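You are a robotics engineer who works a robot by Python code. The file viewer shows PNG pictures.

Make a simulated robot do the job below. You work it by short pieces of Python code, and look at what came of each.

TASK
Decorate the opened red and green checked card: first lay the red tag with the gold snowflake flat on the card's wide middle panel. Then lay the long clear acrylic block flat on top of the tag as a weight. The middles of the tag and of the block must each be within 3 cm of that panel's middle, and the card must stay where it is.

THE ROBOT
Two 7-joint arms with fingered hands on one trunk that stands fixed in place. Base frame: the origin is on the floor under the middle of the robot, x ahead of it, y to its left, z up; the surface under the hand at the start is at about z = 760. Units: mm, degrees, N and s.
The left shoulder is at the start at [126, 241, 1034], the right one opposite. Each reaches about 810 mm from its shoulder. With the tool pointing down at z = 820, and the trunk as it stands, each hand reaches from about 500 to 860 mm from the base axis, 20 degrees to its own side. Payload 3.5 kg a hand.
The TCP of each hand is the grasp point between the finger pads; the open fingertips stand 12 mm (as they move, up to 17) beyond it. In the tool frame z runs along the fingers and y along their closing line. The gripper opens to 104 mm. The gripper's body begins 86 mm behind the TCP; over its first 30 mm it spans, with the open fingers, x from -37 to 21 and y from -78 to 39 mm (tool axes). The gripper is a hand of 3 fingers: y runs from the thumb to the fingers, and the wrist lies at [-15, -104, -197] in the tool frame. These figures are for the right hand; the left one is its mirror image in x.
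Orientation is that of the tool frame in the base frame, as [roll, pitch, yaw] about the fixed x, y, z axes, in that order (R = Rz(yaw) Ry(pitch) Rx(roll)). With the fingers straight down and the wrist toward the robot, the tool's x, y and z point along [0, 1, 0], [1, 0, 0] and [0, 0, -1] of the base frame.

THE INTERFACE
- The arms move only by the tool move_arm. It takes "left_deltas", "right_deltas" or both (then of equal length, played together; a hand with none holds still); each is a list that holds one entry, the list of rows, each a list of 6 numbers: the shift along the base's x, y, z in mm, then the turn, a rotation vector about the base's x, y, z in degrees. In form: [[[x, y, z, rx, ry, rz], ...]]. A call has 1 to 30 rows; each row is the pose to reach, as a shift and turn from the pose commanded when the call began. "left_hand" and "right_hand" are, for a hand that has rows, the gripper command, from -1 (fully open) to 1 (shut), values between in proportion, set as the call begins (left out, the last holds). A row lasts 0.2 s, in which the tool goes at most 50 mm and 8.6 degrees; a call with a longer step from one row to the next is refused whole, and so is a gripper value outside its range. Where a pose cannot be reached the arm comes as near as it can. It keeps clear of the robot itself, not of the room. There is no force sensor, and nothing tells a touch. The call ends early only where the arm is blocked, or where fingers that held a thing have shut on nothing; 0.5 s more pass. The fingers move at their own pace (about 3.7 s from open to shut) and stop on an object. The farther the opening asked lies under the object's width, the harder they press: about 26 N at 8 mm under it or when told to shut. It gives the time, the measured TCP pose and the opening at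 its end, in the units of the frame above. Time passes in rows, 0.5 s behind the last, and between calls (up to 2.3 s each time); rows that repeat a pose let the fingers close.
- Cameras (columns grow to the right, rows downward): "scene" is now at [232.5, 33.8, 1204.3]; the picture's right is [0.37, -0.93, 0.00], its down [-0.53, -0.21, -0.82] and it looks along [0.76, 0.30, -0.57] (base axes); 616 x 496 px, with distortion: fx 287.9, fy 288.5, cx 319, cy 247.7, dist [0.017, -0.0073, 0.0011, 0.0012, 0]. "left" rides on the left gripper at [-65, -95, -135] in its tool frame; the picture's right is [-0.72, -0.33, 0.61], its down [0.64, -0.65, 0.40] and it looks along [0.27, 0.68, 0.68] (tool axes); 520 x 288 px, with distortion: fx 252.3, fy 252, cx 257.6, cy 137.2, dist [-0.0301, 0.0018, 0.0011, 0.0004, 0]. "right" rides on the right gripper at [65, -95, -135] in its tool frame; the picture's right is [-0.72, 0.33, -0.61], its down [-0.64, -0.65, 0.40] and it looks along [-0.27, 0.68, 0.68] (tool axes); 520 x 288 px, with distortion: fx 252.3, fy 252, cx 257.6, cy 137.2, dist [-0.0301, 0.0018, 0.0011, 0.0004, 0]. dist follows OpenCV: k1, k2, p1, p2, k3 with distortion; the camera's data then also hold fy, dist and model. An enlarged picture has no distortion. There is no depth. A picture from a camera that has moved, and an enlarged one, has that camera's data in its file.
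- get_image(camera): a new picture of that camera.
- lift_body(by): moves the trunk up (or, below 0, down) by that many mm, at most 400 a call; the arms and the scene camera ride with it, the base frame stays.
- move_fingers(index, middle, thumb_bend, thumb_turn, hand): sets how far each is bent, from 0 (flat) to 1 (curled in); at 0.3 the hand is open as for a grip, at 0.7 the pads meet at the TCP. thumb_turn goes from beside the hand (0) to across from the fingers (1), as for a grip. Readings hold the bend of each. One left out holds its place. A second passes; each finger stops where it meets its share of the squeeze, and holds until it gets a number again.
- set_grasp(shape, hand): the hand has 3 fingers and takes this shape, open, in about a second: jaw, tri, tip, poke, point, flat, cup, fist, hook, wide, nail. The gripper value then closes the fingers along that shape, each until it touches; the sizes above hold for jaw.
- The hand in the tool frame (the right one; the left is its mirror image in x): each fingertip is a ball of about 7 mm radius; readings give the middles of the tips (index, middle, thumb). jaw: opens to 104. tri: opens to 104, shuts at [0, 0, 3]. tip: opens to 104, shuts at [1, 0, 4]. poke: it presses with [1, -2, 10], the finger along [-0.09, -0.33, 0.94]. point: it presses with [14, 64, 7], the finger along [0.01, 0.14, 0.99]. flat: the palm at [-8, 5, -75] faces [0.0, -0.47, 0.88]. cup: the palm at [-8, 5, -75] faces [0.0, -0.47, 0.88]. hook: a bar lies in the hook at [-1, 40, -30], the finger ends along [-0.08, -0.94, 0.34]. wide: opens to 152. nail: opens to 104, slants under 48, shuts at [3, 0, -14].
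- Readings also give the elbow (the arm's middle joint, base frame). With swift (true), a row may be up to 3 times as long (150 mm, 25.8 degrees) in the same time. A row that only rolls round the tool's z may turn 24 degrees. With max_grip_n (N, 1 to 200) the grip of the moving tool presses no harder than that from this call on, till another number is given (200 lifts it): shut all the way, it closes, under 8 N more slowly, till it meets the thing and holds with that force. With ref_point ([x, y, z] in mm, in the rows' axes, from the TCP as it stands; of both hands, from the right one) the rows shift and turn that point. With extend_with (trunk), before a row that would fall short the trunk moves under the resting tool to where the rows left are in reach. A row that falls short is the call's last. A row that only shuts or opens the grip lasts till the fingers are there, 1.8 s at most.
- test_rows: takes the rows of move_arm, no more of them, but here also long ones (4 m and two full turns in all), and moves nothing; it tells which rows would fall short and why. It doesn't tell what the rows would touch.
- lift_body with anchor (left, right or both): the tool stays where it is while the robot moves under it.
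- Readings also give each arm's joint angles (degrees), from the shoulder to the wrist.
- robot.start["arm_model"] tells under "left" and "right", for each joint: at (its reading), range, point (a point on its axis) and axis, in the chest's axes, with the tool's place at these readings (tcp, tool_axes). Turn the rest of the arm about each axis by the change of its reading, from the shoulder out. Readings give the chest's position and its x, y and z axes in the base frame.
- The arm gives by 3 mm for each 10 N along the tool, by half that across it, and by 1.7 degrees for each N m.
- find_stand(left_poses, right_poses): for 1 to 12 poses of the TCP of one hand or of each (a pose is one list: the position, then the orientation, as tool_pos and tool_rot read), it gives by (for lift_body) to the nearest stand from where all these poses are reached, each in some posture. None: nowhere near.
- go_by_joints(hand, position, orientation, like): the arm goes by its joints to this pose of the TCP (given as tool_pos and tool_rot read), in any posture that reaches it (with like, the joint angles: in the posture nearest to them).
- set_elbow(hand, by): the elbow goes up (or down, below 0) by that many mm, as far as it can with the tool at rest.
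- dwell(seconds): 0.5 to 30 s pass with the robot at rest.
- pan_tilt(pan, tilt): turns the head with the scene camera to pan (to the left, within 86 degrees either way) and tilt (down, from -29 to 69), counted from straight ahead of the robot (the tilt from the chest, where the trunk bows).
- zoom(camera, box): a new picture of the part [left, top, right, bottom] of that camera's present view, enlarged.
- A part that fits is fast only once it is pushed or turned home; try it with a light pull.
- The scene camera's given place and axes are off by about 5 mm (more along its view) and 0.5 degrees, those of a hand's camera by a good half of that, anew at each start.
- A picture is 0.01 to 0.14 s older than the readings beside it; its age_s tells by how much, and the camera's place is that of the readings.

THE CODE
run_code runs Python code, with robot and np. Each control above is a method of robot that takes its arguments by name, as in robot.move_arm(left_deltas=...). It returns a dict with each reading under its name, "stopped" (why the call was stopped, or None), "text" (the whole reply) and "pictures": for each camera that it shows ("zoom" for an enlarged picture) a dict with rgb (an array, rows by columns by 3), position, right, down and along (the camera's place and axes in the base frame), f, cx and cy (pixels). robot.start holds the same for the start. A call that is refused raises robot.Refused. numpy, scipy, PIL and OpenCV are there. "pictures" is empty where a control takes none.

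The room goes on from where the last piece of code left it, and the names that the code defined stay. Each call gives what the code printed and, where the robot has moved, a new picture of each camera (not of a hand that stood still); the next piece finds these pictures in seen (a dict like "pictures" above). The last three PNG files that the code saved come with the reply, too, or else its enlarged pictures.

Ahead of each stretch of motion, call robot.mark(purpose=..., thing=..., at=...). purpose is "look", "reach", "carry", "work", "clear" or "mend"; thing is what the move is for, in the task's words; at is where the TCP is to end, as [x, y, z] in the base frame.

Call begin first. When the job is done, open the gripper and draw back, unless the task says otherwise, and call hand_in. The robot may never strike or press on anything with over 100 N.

Request:
begin()

```text
The code runs in /workdir/runs/start0.
clock: 0.0
left_tool_pos: [435.1, 365.2, 998.4]
left_tool_rot: [-180.0, 0.0, 90.2]
left_width: 103.6
left_shape: jaw
left_bend: [0.3, 0.3, 0.3, 0.97]
left_fingertips: [[-6.2, 58.2, 2.9], [11.2, 59.7, 3.4], [0.2, -58.9, 2.0]]
left_joint angles: [62.2, 77.2, 0.4, 130.6, 85.7, -104.6, 40.9]
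left_elbow: [191.4, 531.7, 1006.1]
right_tool_pos: [588.8, -16.9, 982.1]
right_tool_rot: [180.0, -0.1, 90.0]
right_width: 103.5
right_shape: jaw
right_bend: [0.3, 0.3, 0.3, 0.97]
right_fingertips: [[5.9, 58.2, 2.9], [-11.5, 58.7, 3.3], [0.5, -58.9, 1.6]]
right_joint angles: [114.5, 14.0, -71.3, 93.7, -118.7, 101.3, -108.0]
right_elbow: [421.2, -288.9, 1081.3]
trunk travel left (down, up): [-134.0, 620.0]
chest position: [107.1, -0.8, 1039.5]
chest axes: [[0.9547, 0.0004, -0.2975], [-0.0004, 1.0, 0.0], [0.2975, 0.0001, 0.9547]]
head pan, tilt: [21.7, 34.7]
at 0 s; pictures: scene, right, left
```

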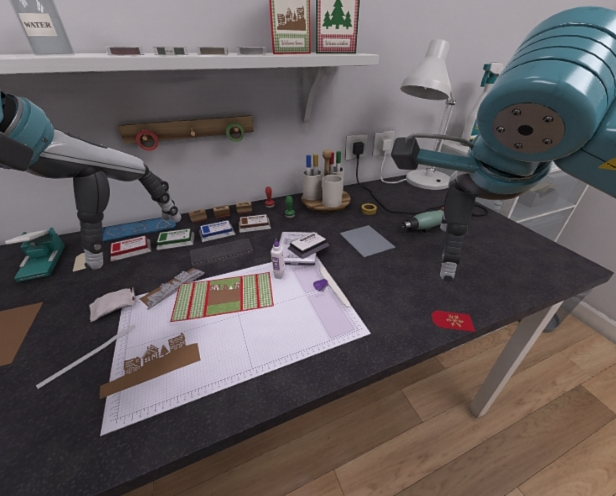

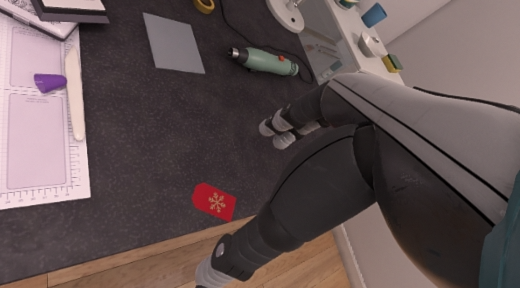

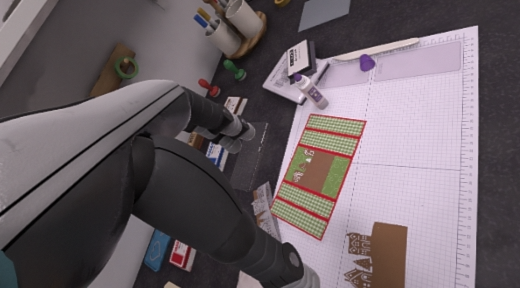

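```python
import numpy as np, cv2
from PIL import Image
print(robot.start.keys())
for k,p in robot.start['pictures'].items():
    print(k,{a:b for a,b in p.items() if a!='rgb'})
print(robot.start['arm_model'])
z1=robot.zoom(camera='scene',box=[130,210,310,350])
z2=robot.zoom(camera='scene',box=[400,280,510,360])
z3=robot.zoom(camera='left',box=[200,95,380,245])
print(z1['text'])
```

```text
dict_keys(['stopped', 'text', 'clock', 'left_tool_pos', 'left_tool_rot', 'left_width', 'left_shape', 'left_bend', 'left_fingertips', 'left_joint angles', 'left_elbow', 'right_tool_pos', 'right_tool_rot', 'right_width', 'right_shape', 'right_bend', 'right_fingertips', 'right_joint angles', 'right_elbow', 'trunk travel left (down, up)', 'chest position', 'chest axes', 'head pan, tilt', 'pictures', 'arm_model'])
scene {'position': array([ 232.5,   33.8, 1204.3]), 'right': array([ 0.3706, -0.9288,  0.    ]), 'down': array([-0.5287, -0.211 , -0.8222]), 'along': array([ 0.7636,  0.3047, -0.5693]), 'f': 287.9, 'cx': 319.0, 'cy': 247.7, 'fy': 288.5, 'dist': array([ 0.017 , -0.0073,  0.0011,  0.0012,  0.    ]), 'model': 'radial', 'age_s': 0.032}
right {'position': array([ 493.8,   45.7, 1115.9]), 'right': array([ 0.3282, -0.7195,  0.612 ]), 'down': array([-0.6523, -0.6413, -0.404 ]), 'along': array([ 0.6832, -0.2666, -0.6799]), 'f': 252.3, 'cx': 257.6, 'cy': 137.2, 'fy': 252.0, 'dist': array([-0.0301,  0.0018,  0.0011,  0.0004,  0.    ]), 'model': 'radial', 'age_s': 0.04}
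left {'position': array([ 340.2,  300.2, 1132.5]), 'right': array([-0.3256, -0.7194, -0.6136]), 'down': array([-0.6533,  0.6403, -0.404 ]), 'along': array([ 0.6835,  0.2694, -0.6784]), 'f': 252.3, 'cx': 257.6, 'cy': 137.2, 'fy': 252.0, 'dist': array([-0.0301,  0.0018,  0.0011,  0.0004,  0.    ]), 'model': 'radial', 'age_s': 0.03}
{'left': {'at': [62.23, 77.24, 0.42, 130.62, 85.74, -104.63, 40.94], 'range': [[-66.0, 170.0], [-23.0, 147.0], [-147.0, 147.0], [2.0, 144.0], [-164.0, 164.0], [-115.0, 115.0], [-172.0, 172.0]], 'point': [[20.0, 173.5, 0.0], [20.0, 240.5, 0.0], [37.7, 328.8, -9.3], [92.1, 534.7, -5.5], [124.7, 499.6, 74.9], [166.7, 379.6, 215.2], [211.4, 379.6, 183.1]], 'axis': [[0.0, -1.0, 0.0], [0.466, 0.0, 0.8848], [-0.1954, -0.9753, 0.1029], [0.8664, -0.2208, -0.4479], [-0.2217, 0.6337, -0.7411], [-0.3819, -0.7557, -0.532], [-0.8122, -0.0003, 0.5834]], 'slides': [False, False, False, False, False, False, False], 'tcp': [325.1, 364.5, 57.9], 'tool_axes': [[-0.0005, 1.0, -0.0002], [0.9547, 0.0005, 0.2976], [0.2976, -0.0001, -0.9547]]}, 'right': {'at': [114.5, 13.98, -71.28, 93.72, -118.68, 101.28, -107.99], 'range': [[-66.0, 170.0], [-23.0, 147.0], [-147.0, 147.0], [2.0, 144.0], [-164.0, 164.0], [-115.0, 115.0], [-172.0, 172.0]], 'point': [[20.0, -173.5, 0.0], [20.0, -240.5, 0.0], [99.9, -262.4, 36.4], [288.5, -287.0, 132.5], [315.5, -209.1, 176.8], [318.9, -32.5, 245.0], [363.5, -32.5, 212.9]], 'axis': [[0.0, -1.0, 0.0], [0.4147, 0.0, -0.91], [0.883, -0.2416, 0.4024], [-0.4633, -0.3115, 0.8296], [0.0177, 0.9328, 0.36], [-0.555, 0.3087, -0.7725], [0.8122, 0.0002, -0.5834]], 'slides': [False, False, False, False, False, False, False], 'tcp': [477.2, -17.4, 87.7], 'tool_axes': [[-0.0003, 1.0, -0.0001], [0.9547, 0.0003, 0.2975], [0.2975, 0.0, -0.9547]]}}
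3.44 times; it has an f, cx and cy of its own
at 0 s; pictures: 002_zoom.png, 003_zoom.png, 004_zoom.png
```

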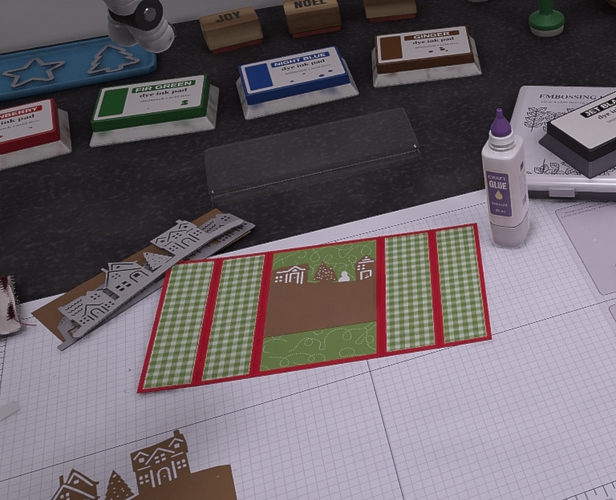

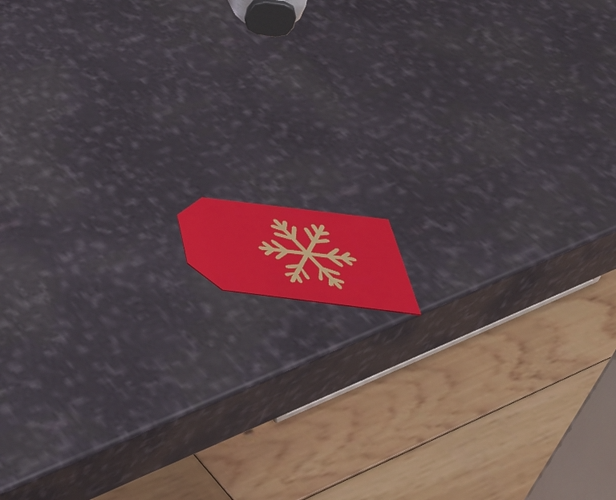

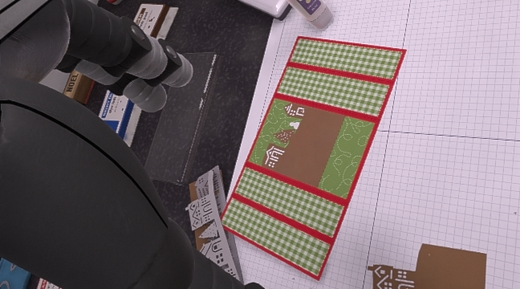

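```python
def ray(p,u,v):
    fy=p.get('fy',p['f'])
    if p.get('dist') is not None:
        K=np.array([[p['f'],0,p['cx']],[0,fy,p['cy']],[0,0,1]])
        x,y=cv2.undistortPoints(np.array([[[u,v]]],float),K,np.array(p['dist'],float))[0,0]
    else:
        x,y=(u-p['cx'])/p['f'],(v-p['cy'])/fy
    d=np.array(p['along'])+x*np.array(p['right'])+y*np.array(p['down'])
    return np.array(p['position'],float),d/np.linalg.norm(d)
def onz(p,u,v,z=760):
    o,d=ray(p,u,v); return o+d*(z-o[2])/d[2]
def tri(*obs):
    A=np.zeros((3,3));b=np.zeros(3);R=[]
    for p,u,v in obs:
        o,d=ray(p,u,v);M=np.eye(3)-np.outer(d,d);A+=M;b+=M@o;R.append((o,M))
    X=np.linalg.solve(A,b);return X,[round(float(np.linalg.norm(M@(X-o))),1) for o,M in R]
def proj(p,X):
    q=np.array(X,float)-p['position'];c=np.array([q@p['right'],q@p['down'],q@p['along']])
    fy=p.get('fy',p['f']);K=np.array([[p['f'],0,p['cx']],[0,fy,p['cy']],[0,0,1]])
    d=p.get('dist'); d=np.zeros(5) if d is None else np.array(d,float)
    return cv2.projectPoints(c.reshape(1,3),np.zeros(3),np.zeros(3),K,d)[0][0,0]
def Z(cam,box): return robot.zoom(camera=cam,box=box)['pictures']['zoom']
def save(p,name,s=2):
    im=Image.fromarray(p['rgb'] if isinstance(p,dict) else p); im.resize((im.width*s,im.height*s),Image.BICUBIC).save(name)
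np.set_printoptions(precision=1,suppress=True)
a=z2['pictures']['zoom'];print({k:v for k,v in a.items() if k!='rgb'})
b=Z('right',[170,170,278,230])
c=Z('scene',[170,215,273,298])
d=Z('left',[195,110,345,200])
save(b,'b.png');save(c,'c.png');save(d,'d.png')
```

```text
{'position': array([ 232.5,   33.8, 1204.3]), 'right': array([ 0.4, -0.9,  0. ]), 'down': array([-0.5, -0.2, -0.8]), 'along': array([ 0.8,  0.3, -0.6]), 'f': 1629.7, 'cx': -455.7, 'cy': -155.3, 'age_s': 0.032}
at 0 s; pictures: b.png, c.png, d.png
```

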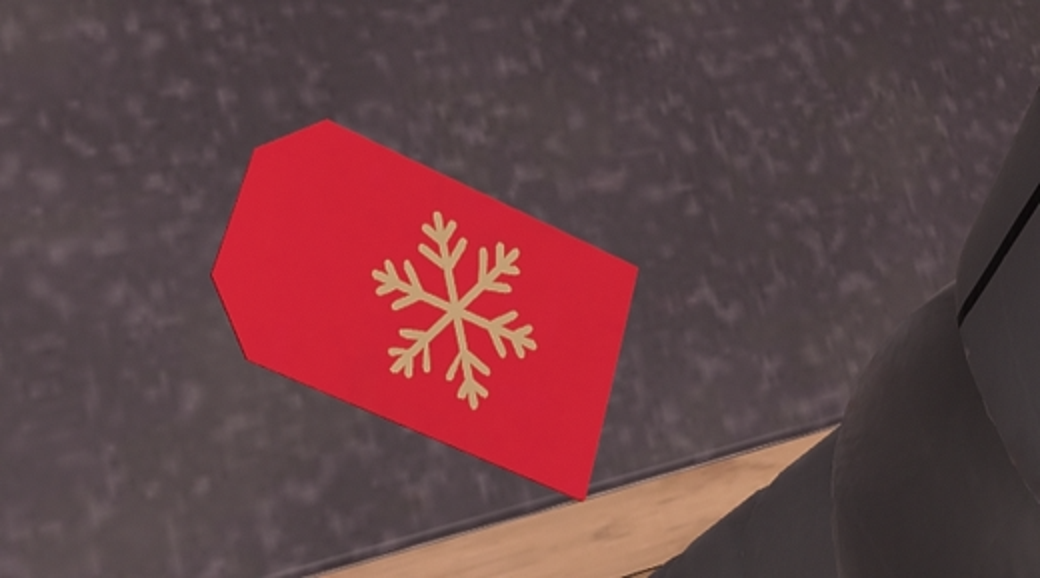

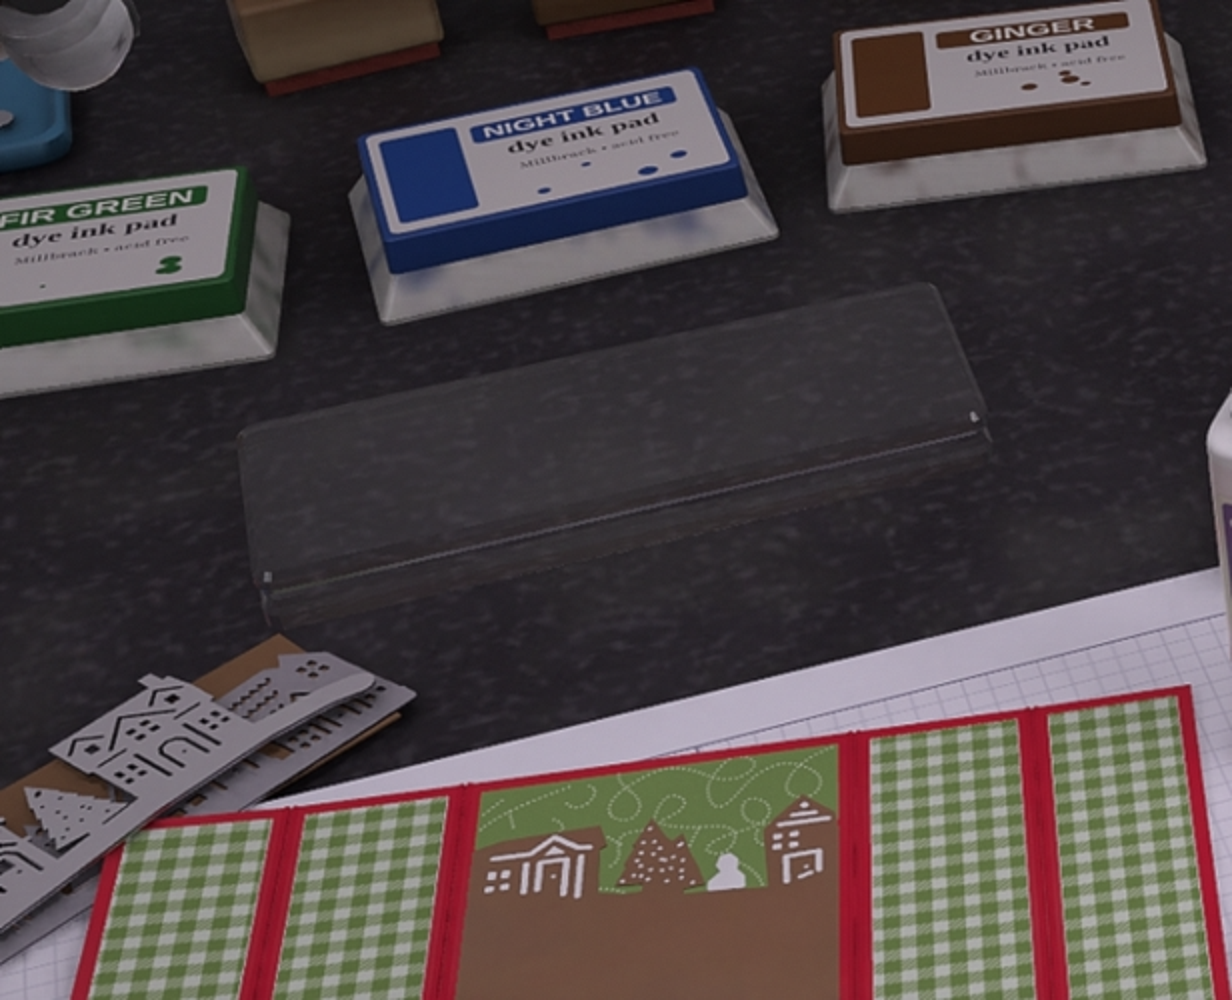

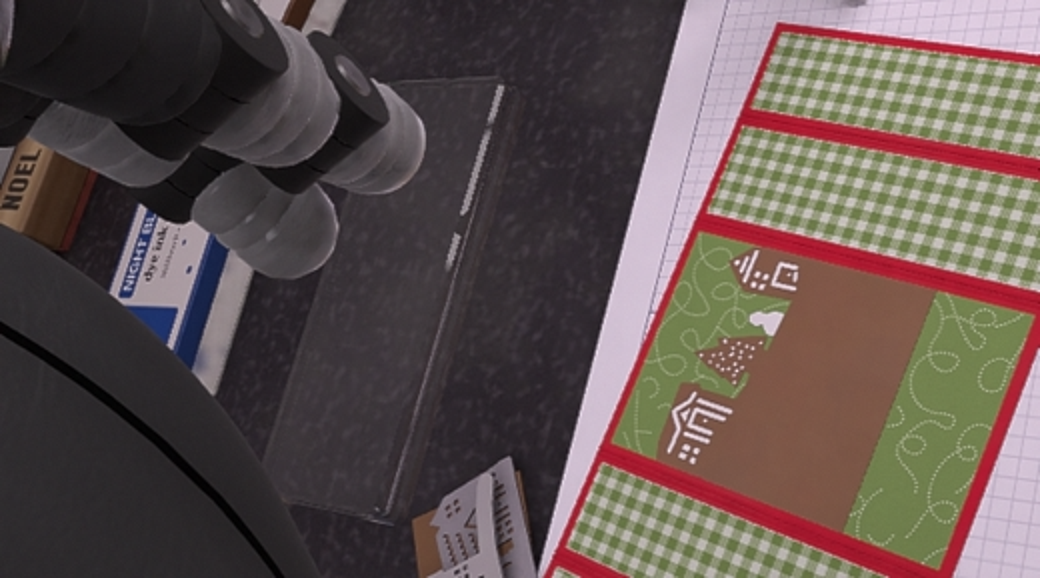

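```python
S=robot.start['pictures']
tagS=[(203,197),(177,215),(187,263),(223,290),(421,314),(388,219)]
tagR=[(328,119),(255,149),(211,274),(247,359),(585,501),(638,268)]
T=[]
for s,r in zip(tagS,tagR):
    X,e=tri((a,*s),(b,r[0]/2,r[1]/2));T.append(X);print(X,e,onz(a,*s),onz(b,r[0]/2,r[1]/2))
print('card')
p1=z1['pictures']['zoom'];p3=z3['pictures']['zoom']
for s,l in [((477,223),(298,37)),((492,339),(406,50)),((137,393),(318,281)),((168,263),(222,227))]:
    print(tri((p1,*s),(p3,*l)),onz(p1,*s),onz(p3,*l))
print('panel')
for s in [(268,252),(381,236),(382,356),(254,376)]: print(onz(p1,*s,762))
print('block')
for s,l in [((982,425),(505,80)),((264,590),(388,517)),((238,435),(258,490))]:
    print(tri((c,s[0]/2,s[1]/2),(d,l[0]/2,l[1]/2)))
for s in [(985,425),(262,592),(236,433),(933,281)]: print(onz(c,s[0]/2,s[1]/2,772))
print('edge')
for s in [(0,494),(300,365),(615,228)]: print(onz(a,*s))
for s in [(280,575),(835,420)]: print(onz(b,s[0]/2,s[1]/2))
for s in [(95,492),(300,402),(612,272)]: print(onz(S['scene'],*s))
print('mat')
for s in [(101,435),(370,333),(315,254)]: print(onz(S['scene'],*s))
```

```text
[672.5 -33.5 794.8] [3.6, 3.6] [707.8 -35.4 760. ] [693.4 -46.1 760. ]
[662.  -26.4 793.7] [3.9, 3.9] [695.1 -27.2 760. ] [681.1 -38.3 760. ]
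[643.4 -31.1 792. ] [3.9, 3.9] [673.2 -32.1 760. ] [659.5 -43.  760. ]
[636.6 -42.5 791.5] [3.7, 3.7] [665.3 -44.4 760. ] [651.8 -55.2 760. ]
[648.6 -99.9 792.8] [3.2, 3.2] [ 679.4 -107.1  760. ] [ 666.  -118.4  760. ]
[684.  -90.1 796. ] [3.0, 3.0] [721.3 -97.8 760. ] [ 707.2 -108.9  760. ]
card
(array([655.2, 326.4, 783.4]), [6.8, 6.8]) [688.8 344.6 760. ] [666.8 329.1 760. ]
(array([568.3, 266.6, 784. ]), [5.6, 5.6]) [594.9 280.3 760. ] [577.1 265.9 760. ]
(array([457. , 418.5, 794.4]), [5.4, 5.4]) [481.8 449.6 760. ] [463.1 432.3 760. ]
(array([532.8, 467.2, 804.4]), [7.4, 7.4]) [575.5 515.5 760. ] [549.7 491.1 760. ]
panel
[607.6 458.9 762. ]
[650.  397.6 762. ]
[556.7 333.5 762. ]
[515.8 393.9 762. ]
block
(array([705.5, 402.6, 791. ]), [6.4, 6.4])
(array([596.3, 490.9, 801.4]), [7.7, 7.7])
(array([633.8, 529.6, 802.2]), [7.3, 7.3])
[737.7 422.1 772. ]
[632.7 526.3 772. ]
[675.  571.1 772. ]
[782.7 464.8 772. ]
edge
[557.8  14.4 760. ]
[642.  -69.5 760. ]
[ 746.7 -173.1  760. ]
[627.5 -77.  760. ]
[ 707.4 -157.7  760. ]
[244.8 332.4 760. ]
[434.7 145.8 760. ]
[ 994.6 -416.4  760. ]
mat
[291.4 384.9 760. ]
[601.1  76.8 760. ]
[797.6 270.6 760. ]
at 0 s; pictures: none, as the robot has not moved
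```

```python
def tiles(cam,W,H,n):
    out=[];w=W/n*1.15;h=H/n*1.15
    for i in range(n):
        for j in range(n):
            l=(W-w)*i/(n-1);t=(H-h)*j/(n-1)
            out.append(Z(cam,[int(l),int(t),min(W,int(l+w)),min(H,int(t+h))]))
    return out
import time;t0=time.time()
TL={'scene':tiles('scene',616,496,4),'left':tiles('left',520,288,4),'right':tiles('right',520,288,4)}
print(time.time()-t0)
def ortho(ps,x0,x1,y0,y1,z=760,s=1.0):
    # image: up = +x, left = +y
    xs=np.arange(x1,x0,-1/s);ys=np.arange(y1,y0,-1/s)
    Y,X=np.meshgrid(ys,xs);P=np.stack([X,Y,np.full_like(X,z)],-1)
    out=np.zeros(X.shape+(3,),np.uint8)
    for p in ps:
        q=P-p['position'];w=q@p['along'];u=(q@p['right'])/w*p['f']+p['cx'];v=(q@p['down'])/w*p.get('fy',p['f'])+p['cy']
        h_,w_=p['rgb'].shape[:2];m=(w>0)&(u>1)&(v>1)&(u<w_-2)&(v<h_-2)
        r=cv2.remap(p['rgb'],u.astype(np.float32),v.astype(np.float32),cv2.INTER_LINEAR);out[m]=r[m]
    return out
O={k:ortho(v,200,1200,-400,700) for k,v in TL.items()}
for k in O: save(O[k],'o_'+k+'.png',1)
```

```text
12.480284690856934
at 0 s; pictures: o_scene.png, o_left.png, o_right.png
```

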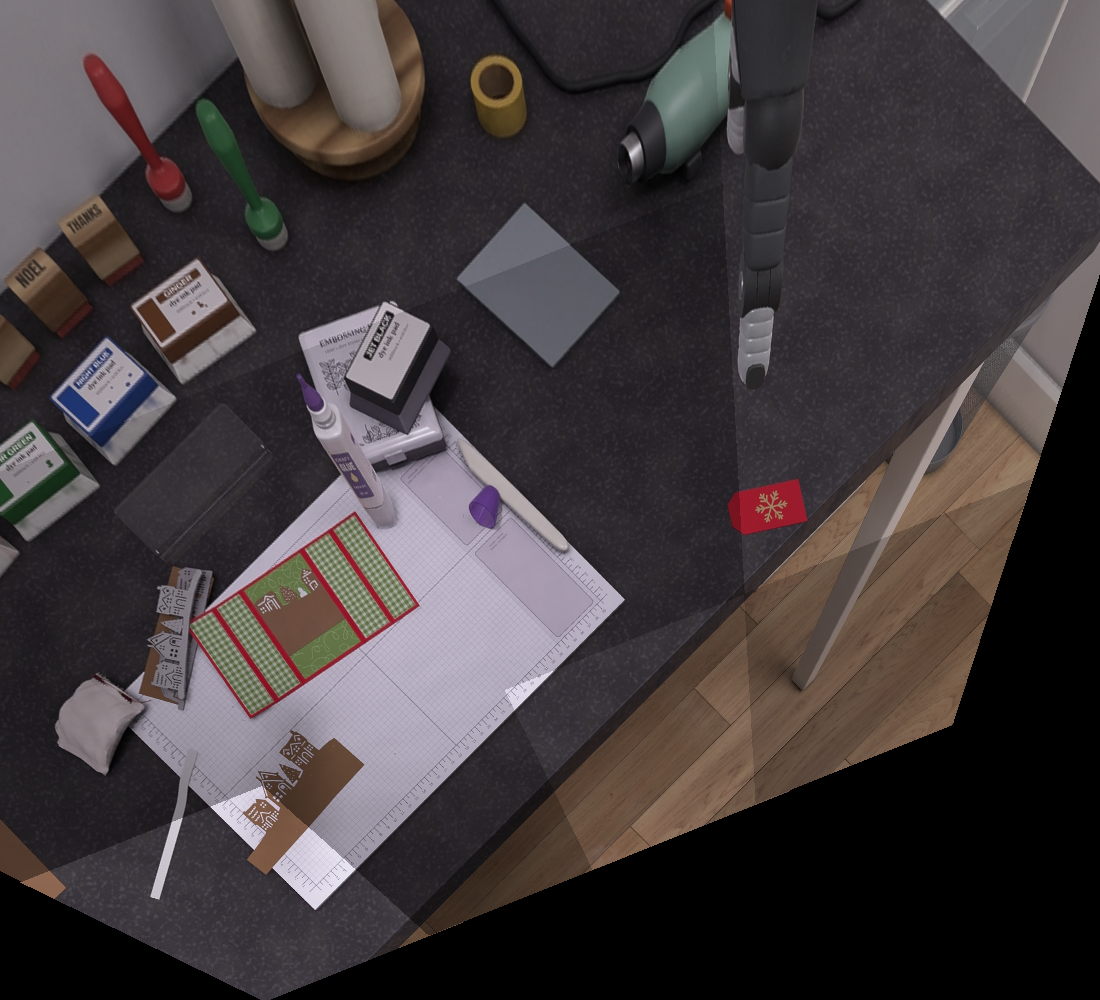

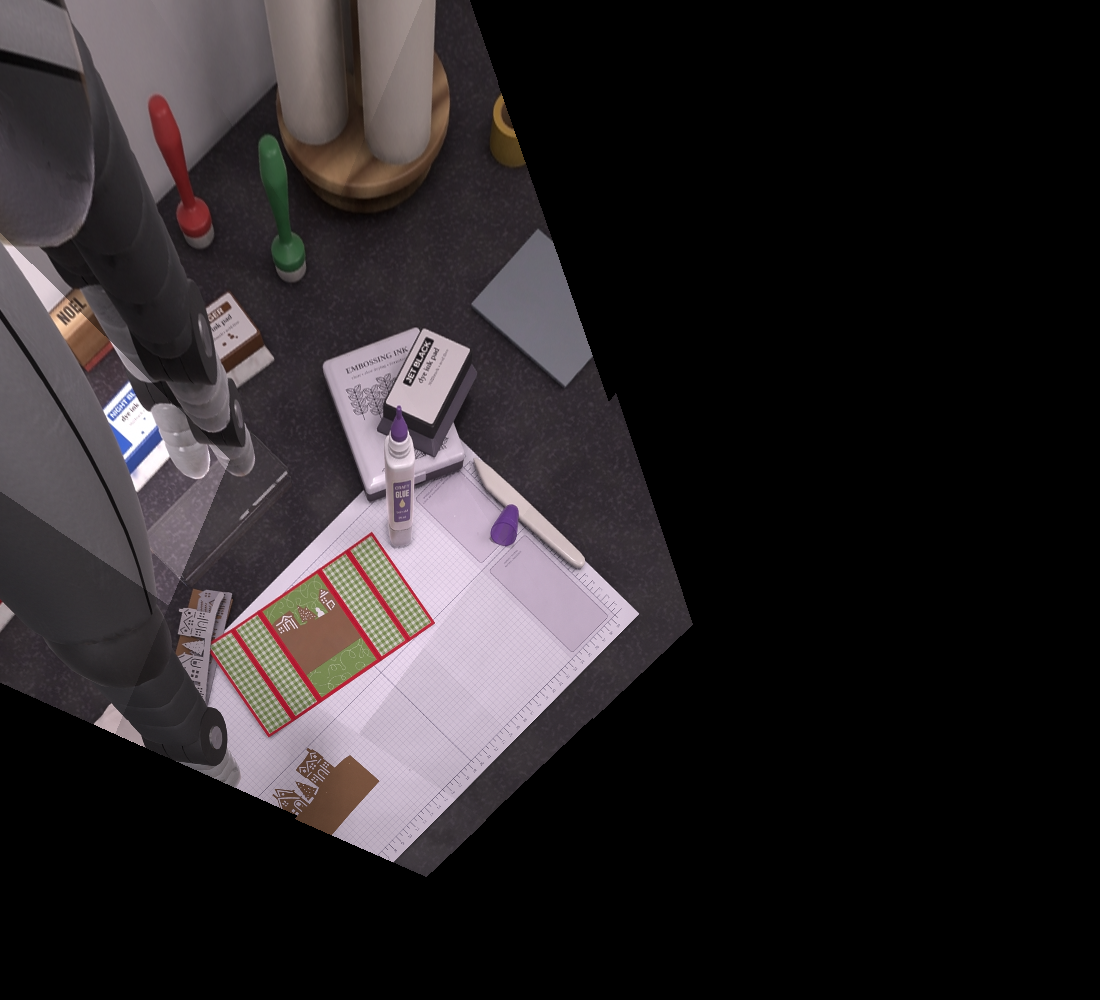

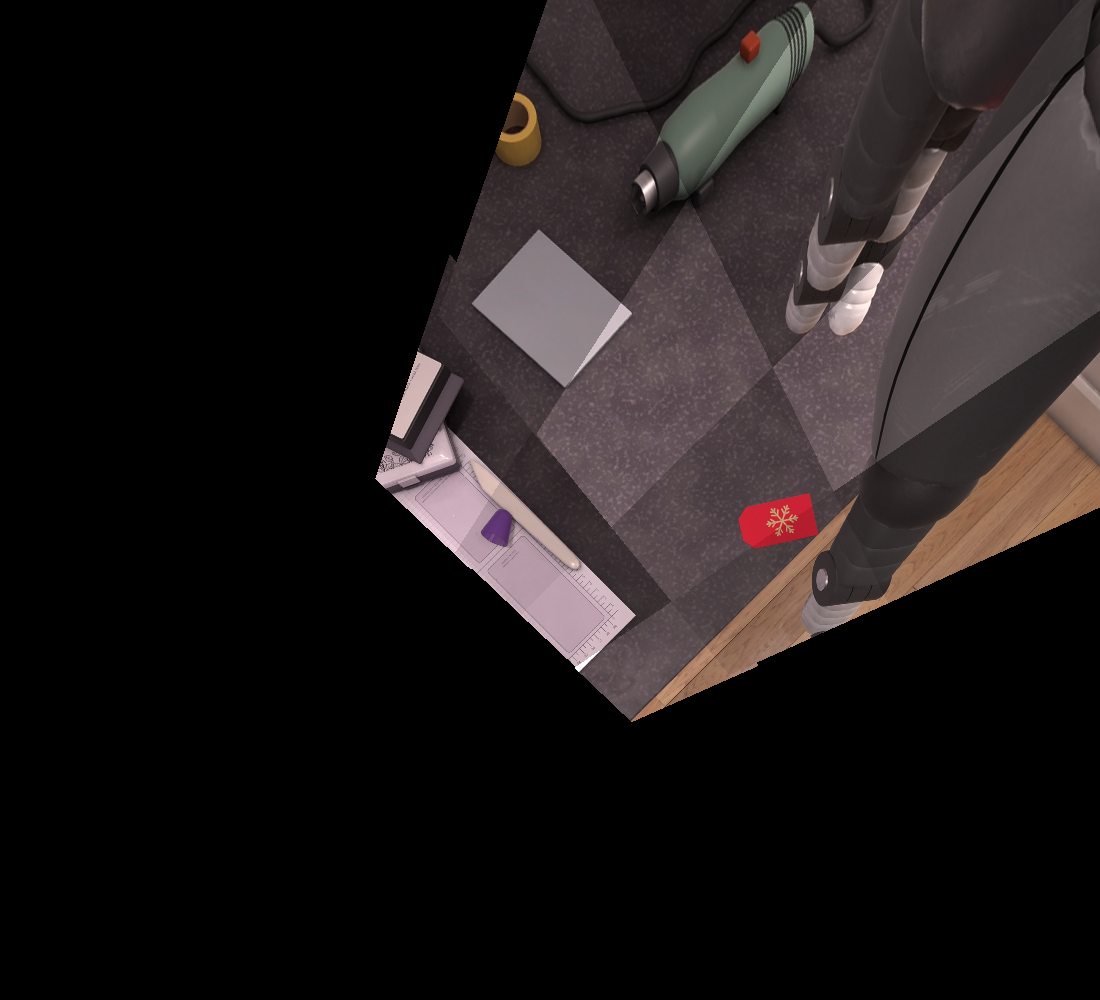

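```python
from scipy.spatial.transform import Rotation as Rot
from scipy.optimize import least_squares
def hp(im):
    g=np.log(cv2.cvtColor(im,cv2.COLOR_RGB2GRAY).astype(np.float32)+10);return cv2.GaussianBlur(g,(0,0),1.0)-cv2.GaussianBlur(g,(0,0),5)
def match(A,B,off=(0,0),r=16,sr=16,step=24,th=0.65):
    a_,b_=hp(A),hp(B);out=[]
    for v in range(60,A.shape[0]-60,step):
        for u in range(60,A.shape[1]-60,step):
            if (A[v-r:v+r,u-r:u+r].sum(-1)==0).any(): continue
            u2,v2=u+off[0],v+off[1]
            w=B[v2-r-sr:v2+r+sr,u2-r-sr:u2+r+sr]
            if w.shape[:2]!=(2*(r+sr),)*2 or (w.sum(-1)==0).any(): continue
            m=cv2.matchTemplate(b_[v2-r-sr:v2+r+sr,u2-r-sr:u2+r+sr],a_[v-r:v+r,u-r:u+r],cv2.TM_CCOEFF_NORMED)
            _,mx,_,(i,j)=cv2.minMaxLoc(m)
            if mx>th and 0<i<2*sr and 0<j<2*sr:
                di=0.5*(m[j,i-1]-m[j,i+1])/(m[j,i-1]-2*mx+m[j,i+1]);dj=0.5*(m[j-1,i]-m[j+1,i])/(m[j-1,i]-2*mx+m[j+1,i])
                out.append((u,v,u2+i+di-sr,v2+j+dj-sr,mx))
    return np.array(out)
M={('scene','left'):match(O['scene'],O['left'],(16,19),sr=10),('scene','right'):match(O['scene'],O['right'],(12,17),sr=12),('left','right'):match(O['left'],O['right'],sr=8)}
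for k,v in M.items(): print(k,len(v),np.median(v[:,2:4]-v[:,:2],0))
def w(u,v): return np.stack([1200-v,700-u,np.full_like(u,760.)],-1)
cams=['scene','left','right']
def onmat(P):
    n=(P[:,0]+P[:,1])*.7071; t=(P[:,1]-P[:,0])*.7071
    return (n>460)&(n<745)&(t>-372)&(t<70)
def res(x):
    r=[]
    for (ca,cb),m in M.items():
        Q=[];zz=x[18]+1.0*onmat(w(m[:,2],m[:,3]))
        for cc,P in ((ca,w(m[:,0],m[:,1])),(cb,w(m[:,2],m[:,3]))):
            i=cams.index(cc);o=S[cc]['position'];D=Rot.from_rotvec(np.radians(x[6*i+3:6*i+6])).apply(P-o);o=o+x[6*i:6*i+3]
            Q.append(o+D*((zz-o[2])/D[:,2])[:,None])
        e=((Q[0]-Q[1])[:,:2]/0.7).ravel(); r.append(np.sign(e)*np.sqrt(np.log1p(e**2)))
    sg=np.array([4]*3+[.5]*3+([2]*3+[.25]*3)*2)
    r.append(x[:18]/sg);r.append([(x[18]-760)/5])
    return np.concatenate(r)
x0=np.zeros(19);x0[18]=760;x0[:2]=-10
f=least_squares(res,x0);print(np.round(f.x,2).tolist(),np.median(abs(f.fun)))
print(np.sqrt(np.diag(np.linalg.inv(f.jac.T@f.jac))).round(2).tolist())
BA=f.x
e1=Z('scene',[420,240,490,296]);e2=Z('scene',[60,190,190,295])
```

```text
('scene', 'left') 256 [15.6 19.7]
('scene', 'right') 192 [11.5 18.3]
('left', 'right') 61 [0.1 0.1]
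[-2.63, -1.09, 1.38, -0.92, 0.47, 0.07, 2.86, -2.8, -2.3, 0.03, -0.38, -0.19, -2.2, 3.08, 0.18, -0.16, -0.38, 0.24, 771.08] 0.501491589598574
[1.87, 1.7, 1.52, 0.07, 0.07, 0.16, 1.45, 1.69, 1.35, 0.08, 0.07, 0.16, 1.54, 1.58, 1.33, 0.09, 0.09, 0.16, 2.78]
at 0 s; pictures: 056_zoom.png, 057_zoom.png
```

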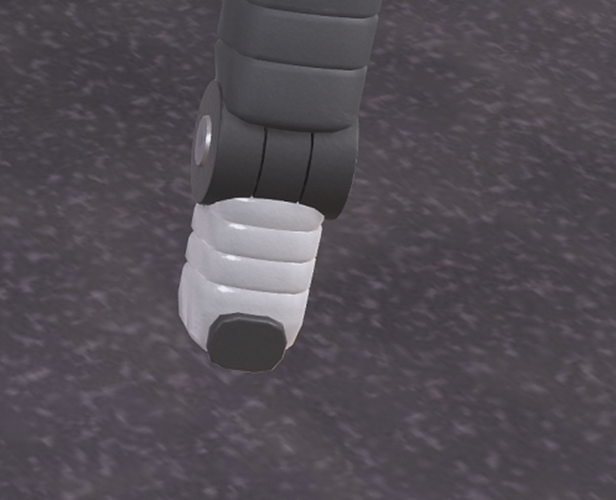

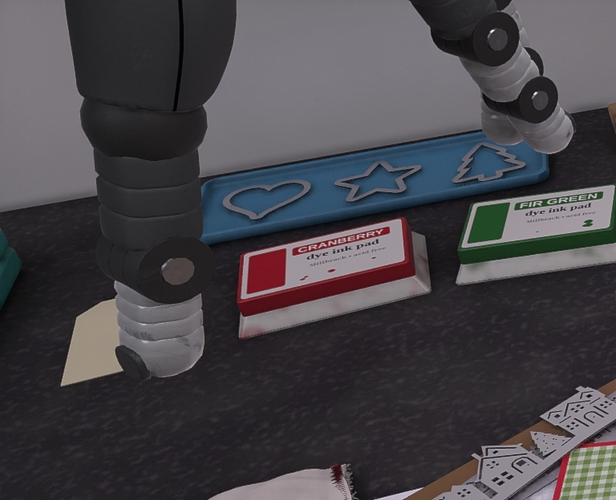

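```python
def Rtool(head,pitch,roll=0):
    h,p=np.radians([head,pitch])
    z=np.array([np.cos(h)*np.cos(p),np.sin(h)*np.cos(p),-np.sin(p)])
    y=np.array([np.cos(h)*np.sin(p),np.sin(h)*np.sin(p),np.cos(p)])
    return Rot.from_matrix(np.stack([np.cross(y,z),y,z],1))*Rot.from_euler('z',roll,degrees=True)
def pose(P,R): return [float(v) for v in list(P)+list(R.as_euler('xyz',degrees=True))]
print(Rtool(0,90).as_euler('xyz',degrees=True))
C=np.array([563,378,762.])
for h in (35,50,65,80,95):
    u=np.array([np.cos(np.radians(h)),np.sin(np.radians(h)),0])
    for p in (45,60):
        r=robot.find_stand(right_poses=[pose(C-8*u+[0,0,42],Rtool(h,p))]);print('R place',h,p,r['text'][:150])
for h in (15,45,75):
    r=robot.find_stand(right_poses=[pose([650,-120,762],Rtool(h,0))]);print('R pinch',h,r['text'][:150])
for P in ([650,-120,762],[600,-70,762],[550,-20,762]):
  for h in (-15,0,15,30,45):
    r=robot.find_stand(left_poses=[pose(P,Rtool(h,0))]);print('L pinch',P,h,r['text'][:150])
```

```text
[180.   0.  90.]
R place 35 45 by: None
R place 35 60 by: None
R place 50 45 by: None
R place 50 60 by: None
R place 65 45 by: -100.0
R place 65 60 by: None
R place 80 45 by: -100.0
R place 80 60 by: None
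R place 95 45 by: None
R place 95 60 by: None
R pinch 15 by: -100.0
R pinch 45 by: -100.0
R pinch 75 by: -100.0
L pinch [650, -120, 762] -15 by: -100.0
L pinch [650, -120, 762] 0 by: -100.0
L pinch [650, -120, 762] 15 by: None
L pinch [650, -120, 762] 30 by: None
L pinch [650, -120, 762] 45 by: None
L pinch [600, -70, 762] -15 by: -100.0
L pinch [600, -70, 762] 0 by: -100.0
L pinch [600, -70, 762] 15 by: -100.0
L pinch [600, -70, 762] 30 by: -100.0
L pinch [600, -70, 762] 45 by: None
L pinch [550, -20, 762] -15 by: -100.0
L pinch [550, -20, 762] 0 by: -100.0
L pinch [550, -20, 762] 15 by: -100.0
L pinch [550, -20, 762] 30 by: -100.0
L pinch [550, -20, 762] 45 by: -100.0
at 0 s; pictures: scene
```

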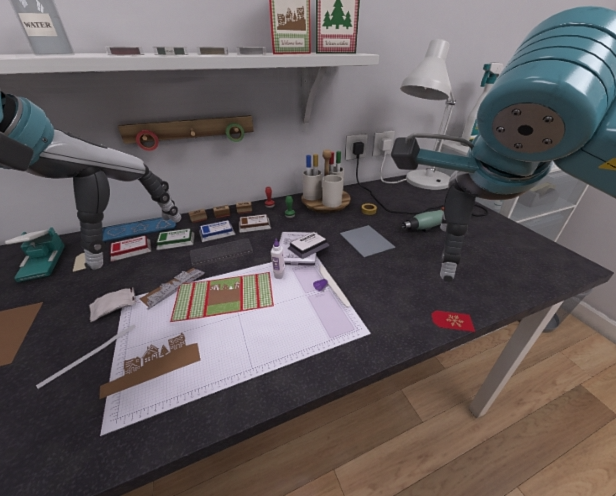

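```python
AM=robot.start['arm_model']
def fk(side,q,cp,cA):
    m=AM[side];R=np.eye(3);t=np.zeros(3);pts=[]
    for i in range(7):
        p=np.array(m['point'][i]);pts.append(R@p+t)
        Ri=Rot.from_rotvec(np.array(m['axis'][i])*np.radians(q[i]-m['at'][i])).as_matrix()
        t=t+R@(p-Ri@p);R=R@Ri
    A=np.array(cA).T
    return A@(R@np.array(m['tcp'])+t)+cp, A@R@np.array(m['tool_axes']).T, [A@p+cp for p in pts]
def ik(side,P,Rr,q0,cp,cA,wc=0.02):
    rg=np.array(AM[side]['range']);mid=rg.mean(1);hw=(rg[:,1]-rg[:,0])/2
    def r(q):
        p,R,_=fk(side,q,cp,cA)
        return np.r_[p-P,np.degrees((Rot.from_matrix(R)*Rr.inv()).as_rotvec())*3,wc*(q-q0),0.7*((q-mid)/hw)**6]
    f=least_squares(r,np.clip(q0,rg[:,0]+1,rg[:,1]-1),bounds=(rg[:,0],rg[:,1]))
    return f.x,np.linalg.norm(f.fun[:6])
st=robot.start;cp0=np.array(st['chest position']);cA0=st['chest axes'];qR=np.array(st['right_joint angles']);qL=np.array(st['left_joint angles'])
print(fk('right',qR,cp0,cA0))
for dx,dp in ((0,0),(30,8)):
  cp=cp0+[dx,0,-110];cA=Rot.from_euler('y',17.3+dp,degrees=True).as_matrix().T
  q=qR
  for nm,P,R in [('drag',[680,-90,770],Rtool(45,45)),('pinch',[650,-120,762],Rtool(45,0)),('up',[620,0,900],Rtool(55,30)),('pl',C+[-3,-8,42],Rtool(70,45)),('pl',C+[-3,-8,42],Rtool(60,45)),('pl',C+[-3,-8,42],Rtool(70,55)),('pl',C+[-3,-8,42],Rtool(70,65))]:
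    q,e=ik('right',np.array(P,float),R,q,cp,cA);pts=fk('right',q,cp,cA)[2];print(dx,nm,q,round(e,1),pts[3],pts[5],pts[6])
```

```text
(array([589. , -18.3, 981.2]), array([[ 0.,  1.,  0.],
       [ 1., -0., -0.],
       [-0.,  0., -1.]]), [array([ 126.3, -174.3, 1033.5]), array([ 126.3, -241.3, 1033.5]), array([ 213.4, -263.2, 1044.5]), array([ 422.1, -287.8, 1080.2]), array([ 461. , -209.9, 1114.4]), array([ 484.6,  -33.3, 1178.4]), array([ 517.7,  -33.3, 1134.5])])
0 drag [  87.8   47.7  -79.7   98.4 -143.1    7.4 -140. ] 0.0 [ 338.9 -445.5  853.8] [ 539.9 -251.5  835.7] [ 578.3 -213.   828. ]
0 pinch [  52.5   37.4  -55.5   81.5 -141.   -48.2 -166.2] 0.0 [ 285.8 -405.7  725.3] [ 521.2 -270.2  657.7] [ 552.2 -239.1  690.7]
0 up [  80.3   39.1  -58.3  109.6 -135.5   14.  -151.8] 0.0 [ 355.3 -412.6  823.7] [ 504.5 -191.4  908.3] [ 535.7 -146.7  914.9]
0 pl [  98.8  -23.   -89.9   49.7 -129.3    6.  -148.6] 4.4 [389.7 -97.  884.4] [498.6 160.3 868.4] [517.4 211.5 861.1]
0 pl [  94.7  -23.   -84.3   56.4 -164.    20.4 -120.3] 7.0 [386.9 -97.1 868.2] [469.3 170.3 871.6] [495.6 217.9 863.6]
0 pl [ 103.3  -23.   -90.    50.7 -110.1   15.1 -163.2] 15.7 [392.  -97.  905.1] [497.5 162.2 897.8] [516.1 211.7 883. ]
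0 pl [ 106.8  -23.   -90.    51.1 -102.7   22.7 -166.9] 31.0 [392.6 -97.  921.2] [496.4 162.9 920.3] [514.6 210.4 899.5]
30 drag [  89.1   50.6  -72.2  106.3 -145.1   12.6 -140.9] 0.0 [ 349.9 -457.   835.1] [ 539.9 -251.5  835.7] [ 578.3 -213.   828. ]
30 pinch [  52.5   38.7  -48.1   89.8 -145.1  -44.2 -166.5] 0.0 [ 286.  -413.2  708.5] [ 521.2 -270.2  657.7] [ 552.2 -239.1  690.7]
30 up [  82.1   39.   -51.5  116.9 -138.5   20.3 -151.4] 0.0 [ 373.1 -413.5  799.9] [ 504.5 -191.4  908.2] [ 535.7 -146.7  914.9]
30 pl [  98.6  -22.3  -78.4   57.8 -139.4   16.1 -153.2] 0.0 [ 414.  -100.8  849.5] [501.2 164.4 869.7] [519.8 215.5 862. ]
30 pl [  98.3  -23.   -79.4   62.8 -164.    27.2 -127.4] 6.1 [411.8 -97.5 848.3] [472.7 174.4 874.9] [498.7 222.1 866.1]
30 pl [ 112.2  -23.   -90.    55.8 -120.8   18.4 -150.9] 7.1 [421.2 -97.  906.4] [503.6 170.5 901.9] [521.6 219.9 885.9]
30 pl [ 115.9  -23.   -90.    55.7 -108.7   25.2 -158.6] 23.0 [421.6 -97.  923.7] [504.2 170.4 924.5] [521.5 217.7 902.5]
at 0 s; pictures: none, as the robot has not moved
```

```python
def U(h): return np.array([np.cos(np.radians(h)),np.sin(np.radians(h)),0])
def fs(**k): 
    r=robot.find_stand(**k);return r.get('by')
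for p in (40,45,50,55,60,65,70):
    print(p,[(h,[fs(right_poses=[pose(C-s*U(h)+[0,0,40],Rtool(h,p))]) for s in (0,20,40)]) for h in (60,70,80)])
rng=np.random.default_rng(0)
cp=cp0+[30,0,-110];cA=Rot.from_euler('y',25,degrees=True).as_matrix().T
for nm,P,R,c_,A_ in [('Lpinch',[600,-70,762],Rtool(10,0),cp,cA),('Lpinch',[600,-70,762],Rtool(25,0),cp,cA),('Lflip',[600,-70,762],Rtool(10,0,180),cp0,cA0),('Ledge',[630,-100,762],Rtool(-45,90),cp0,cA0),('Lblock',[690,475,770],Rtool(45,90),cp0,cA0),('Lblock',[690,475,770],Rtool(45,90),cp,cA),('Lcard',[563,378,770],Rtool(35,90),cp,cA)]:
    q,e=ik('left',np.array(P,float),R,qL,c_,A_);pts=fk('left',q,c_,A_)[2];print(nm,q,round(e,1),pts[3],pts[5],pts[6])
```

```text
40 [(60, [-100.0, -100.0, -100.0]), (70, [-100.0, -100.0, -100.0]), (80, [-100.0, -100.0, -100.0])]
45 [(60, [None, -100.0, -100.0]), (70, [-100.0, -100.0, -100.0]), (80, [-100.0, -100.0, -100.0])]
50 [(60, [None, -100.0, -100.0]), (70, [None, -100.0, -100.0]), (80, [None, -100.0, -100.0])]
55 [(60, [None, -100.0, -100.0]), (70, [None, -100.0, -100.0]), (80, [None, -100.0, -100.0])]
60 [(60, [None, None, -100.0]), (70, [None, -100.0, -100.0]), (80, [None, None, -100.0])]
65 [(60, [None, None, -100.0]), (70, [None, None, -100.0]), (80, [None, None, -100.0])]
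70 [(60, [None, None, None]), (70, [None, None, None]), (80, [None, None, None])]
Lpinch [  78.1   -6.4 -102.2   77.4  -70.1 -107.5   93.8] 0.0 [388.9 178.3 738.2] [403.  -89.3 657.7] [446.3 -81.7 690.8]
Lpinch [  76.4  -17.2  -99.8   60.7  -68.6 -115.    89.6] 0.1 [370.7 123.4 742.7] [ 414.7 -139.6  657.7] [ 454.6 -121.1  690.8]
Lflip [  91.4  -12.3 -106.5   78.4   26.3  -91.9  -68.9] 0.0 [401.8 148.9 946.8] [ 408.3 -119.1  866.4] [ 451.6 -111.5  833.3]
Ledge [ 78.2  -3.3 -57.1  67.4  41.4 -69.5  11.1] 0.0 [395.6 198.3 901.6] [566.9 -15.4 959.3] [590.3 -38.9 915.4]
Lblock [ 72.3  42.6 -36.7  67.8  25.9 -80.9  52.8] 0.0 [330.6 431.3 918.4] [605.4 411.9 967.3] [628.9 435.3 923.4]
Lblock [ 88.2  48.  -34.6  79.   31.2 -96.8  50.2] 0.0 [356.7 453.1 845.9] [605.4 411.9 967.3] [628.9 435.3 923.4]
Lcard [  73.    61.6  -28.8  122.6   45.9 -109.5   67.8] 0.0 [287.7 498.4 835.5] [468.8 330.6 967.3] [495.9 349.5 923.4]
at 0 s; pictures: scene
```

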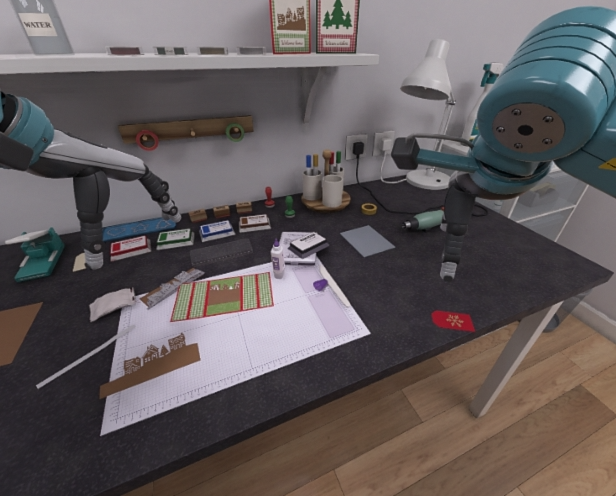

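```python
robot.mark(purpose='reach',thing='red tag with the gold snowflake',at=[672,-115,730])
r=robot.lift_body(by=-110);print(r['text'])
```

```text
clock: 1.9
left_tool_pos: [434.4, 364.1, 889.5]
left_tool_rot: [179.9, 0.1, 90.1]
left_width: 103.6
left_shape: jaw
left_bend: [0.3, 0.3, 0.3, 0.97]
left_fingertips: [[-6.2, 58.2, 2.9], [11.2, 59.7, 3.4], [0.2, -58.9, 2.0]]
left_joint angles: [48.7, 78.3, 31.4, 137.3, 94.1, -109.2, 43.5]
left_elbow: [218.1, 537.8, 883.7]
right_tool_pos: [588.1, -18.1, 871.4]
right_tool_rot: [179.7, 0.0, 90.0]
right_width: 103.8
right_shape: jaw
right_bend: [0.3, 0.3, 0.3, 0.97]
right_fingertips: [[5.9, 58.2, 2.9], [-11.5, 58.7, 3.3], [0.5, -58.9, 1.6]]
right_joint angles: [130.4, 17.1, -76.3, 105.0, -110.0, 101.5, -96.7]
right_elbow: [463.4, -300.6, 998.6]
trunk travel left (down, up): [-24.0, 730.0]
chest position: [159.4, -0.2, 926.1]
chest axes: [[0.8959, 0.0, -0.4442], [0.0, 1.0, 0.0], [0.4442, 0.0, 0.8959]]
head pan, tilt: [21.7, 34.7]
at 2 s; pictures: scene, right, left
```

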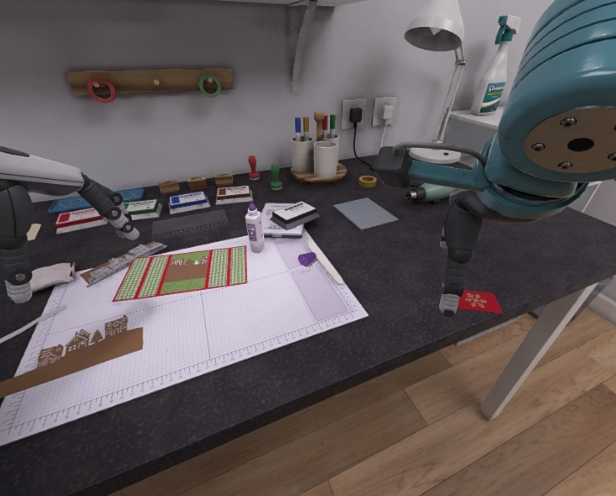

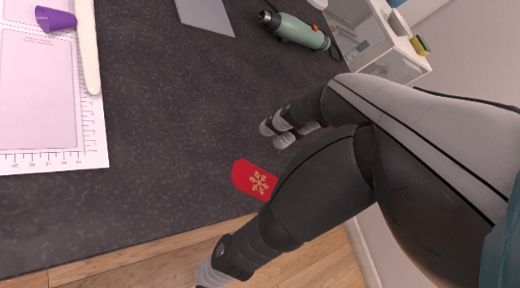

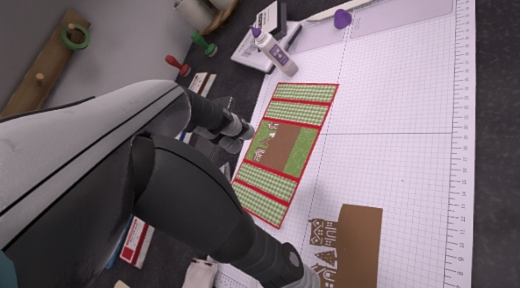

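```python
last=r
DIM={'scene':(616,496),'left':(520,288),'right':(520,288)}
VIEWS=[(k,TL[k]) for k in cams]+[(k,tiles(k,*DIM[k],3)) for k in cams]
def camR(p): return np.stack([p['right'],p['down'],p['along']],1)
CAL={k:np.r_[camR(S[k]).T@BA[6*i:6*i+3],camR(S[k]).T@BA[6*i+3:6*i+6]] for i,k in enumerate(cams)};ZT=BA[18]
def cor(p,cam,c=None):
    c=CAL[cam] if c is None else c;A=camR(p);q=dict(p);q['position']=p['position']+A@c[:3]
    B=A@Rot.from_rotvec(np.radians(c[3:])).as_matrix();q['right'],q['down'],q['along']=B.T;return q
def bundle(sr=8):
    global CAL,ZT,OO
    OO=[ortho([cor(p,k) for p in v],200,1200,-400,700,ZT) for k,v in VIEWS]
    obs=[]
    for i in range(len(VIEWS)):
        for j in range(i+1,len(VIEWS)):
            m=match(OO[i],OO[j],sr=sr,step=28,th=0.7)
            if len(m)<8: continue
            D=[]
            for n,uv in ((i,m[:,:2]),(j,m[:,2:4])):
                P=w(uv[:,0],uv[:,1]);P[:,2]=ZT;pc=cor(VIEWS[n][1][0],VIEWS[n][0]);D.append((P-pc['position'])@camR(pc))
            br=OO[i][m[:,1].astype(int),m[:,0].astype(int)].max(1)
            obs.append((i,j,D,onmat(P)))
    nv=len(VIEWS)
    def res(x):
        r=[];pc=[cor(v[0],k,x[6*cams.index(k):6*cams.index(k)+6]+x[20+6*n:26+6*n]) for n,(k,v) in enumerate(VIEWS)]
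        for i,j,D,om in obs:
            Q=[];zz=x[18]+x[19]*om
            for n,d in zip((i,j),D):
                dd=d@camR(pc[n]).T;o=pc[n]['position'];Q.append(o+dd*((zz-o[2])/dd[:,2])[:,None])
            e=((Q[0]-Q[1])[:,:2]/0.4).ravel();r.append(np.sign(e)*np.sqrt(np.log1p(e**2)))
        r+= [x[:18]/np.array([4,4,7]+[.5]*3+([2.5,2.5,4]+[.3]*3)*2),[(x[18]-760)/10,(x[19]-1)/1],x[20:]/np.tile([.4]*3+[.08]*3,nv)]
        return np.concatenate(r)
    x0=np.r_[np.concatenate([CAL[k] for k in cams]),ZT,1,np.zeros(6*nv)]
    f=least_squares(res,x0,max_nfev=60);sd=np.sqrt(np.diag(np.linalg.inv(f.jac.T@f.jac)))
    CAL={k:f.x[6*i:6*i+6] for i,k in enumerate(cams)};ZT=f.x[18]
    print([(i,j,len(D[0])) for i,j,D,_ in obs]);print(f.x[:20].round(2).tolist(),np.median(abs(f.fun)));print(sd[:20].round(2).tolist());print(f.x[20:].round(2).tolist())
    return f.x
xx=bundle(10);xx=bundle(5)
save(np.concatenate([OO[i][420:640,660:880] for i in (0,2,3,5)],1),'t.png',2)
```

```text
[(0, 1, 211), (0, 2, 144), (0, 3, 544), (0, 4, 144), (0, 5, 80), (1, 2, 39), (1, 3, 196), (1, 4, 161), (1, 5, 20), (2, 3, 110), (2, 4, 8), (2, 5, 91), (3, 4, 138), (3, 5, 76)]
[-0.15, 0.47, -5.11, -0.84, 0.2, -0.37, 1.22, -2.18, 2.5, 0.17, -0.25, 0.29, -1.85, -0.9, -2.78, 0.2, -0.03, -0.05, 766.85, 3.16] 0.6460864406767398
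[1.8, 1.67, 2.47, 0.06, 0.15, 0.11, 1.7, 1.71, 2.46, 0.12, 0.09, 0.13, 1.71, 1.74, 2.4, 0.12, 0.09, 0.13, 2.21, 0.09]
[0.29, 0.09, 0.97, -0.03, -0.0, -0.01, 0.32, -0.09, -0.07, -0.01, 0.02, -0.02, -0.97, 0.09, 0.94, 0.04, 0.01, -0.0, -0.29, -0.08, -0.99, 0.01, 0.01, -0.0, -0.29, 0.04, 0.09, 0.02, -0.03, 0.04, 0.92, -0.12, -0.97, -0.03, -0.01, -0.0]
[(0, 1, 201), (0, 2, 138), (0, 3, 480), (0, 4, 130), (0, 5, 79), (1, 2, 36), (1, 3, 177), (1, 4, 145), (1, 5, 20), (2, 3, 95), (2, 5, 84), (3, 4, 134), (3, 5, 74)]
[0.2, 0.73, -6.05, -0.83, 0.21, -0.39, 0.96, -1.57, 2.57, 0.18, -0.26, 0.27, -1.35, -0.93, -2.32, 0.2, -0.0, -0.06, 765.34, 3.07] 0.47681752445247716
[1.81, 1.67, 2.47, 0.06, 0.15, 0.12, 1.7, 1.71, 2.46, 0.12, 0.09, 0.13, 1.71, 1.74, 2.4, 0.12, 0.09, 0.13, 2.21, 0.09]
[0.23, -0.02, 0.67, -0.03, -0.0, -0.01, 0.25, -0.14, -0.23, -0.0, 0.01, -0.02, -0.82, 0.07, 0.76, 0.06, 0.01, -0.0, -0.23, 0.03, -0.68, 0.01, 0.01, -0.0, -0.22, 0.1, 0.25, 0.02, -0.02, 0.04, 0.78, -0.1, -0.79, -0.04, -0.01, -0.0]
at 2 s; pictures: t.png
```

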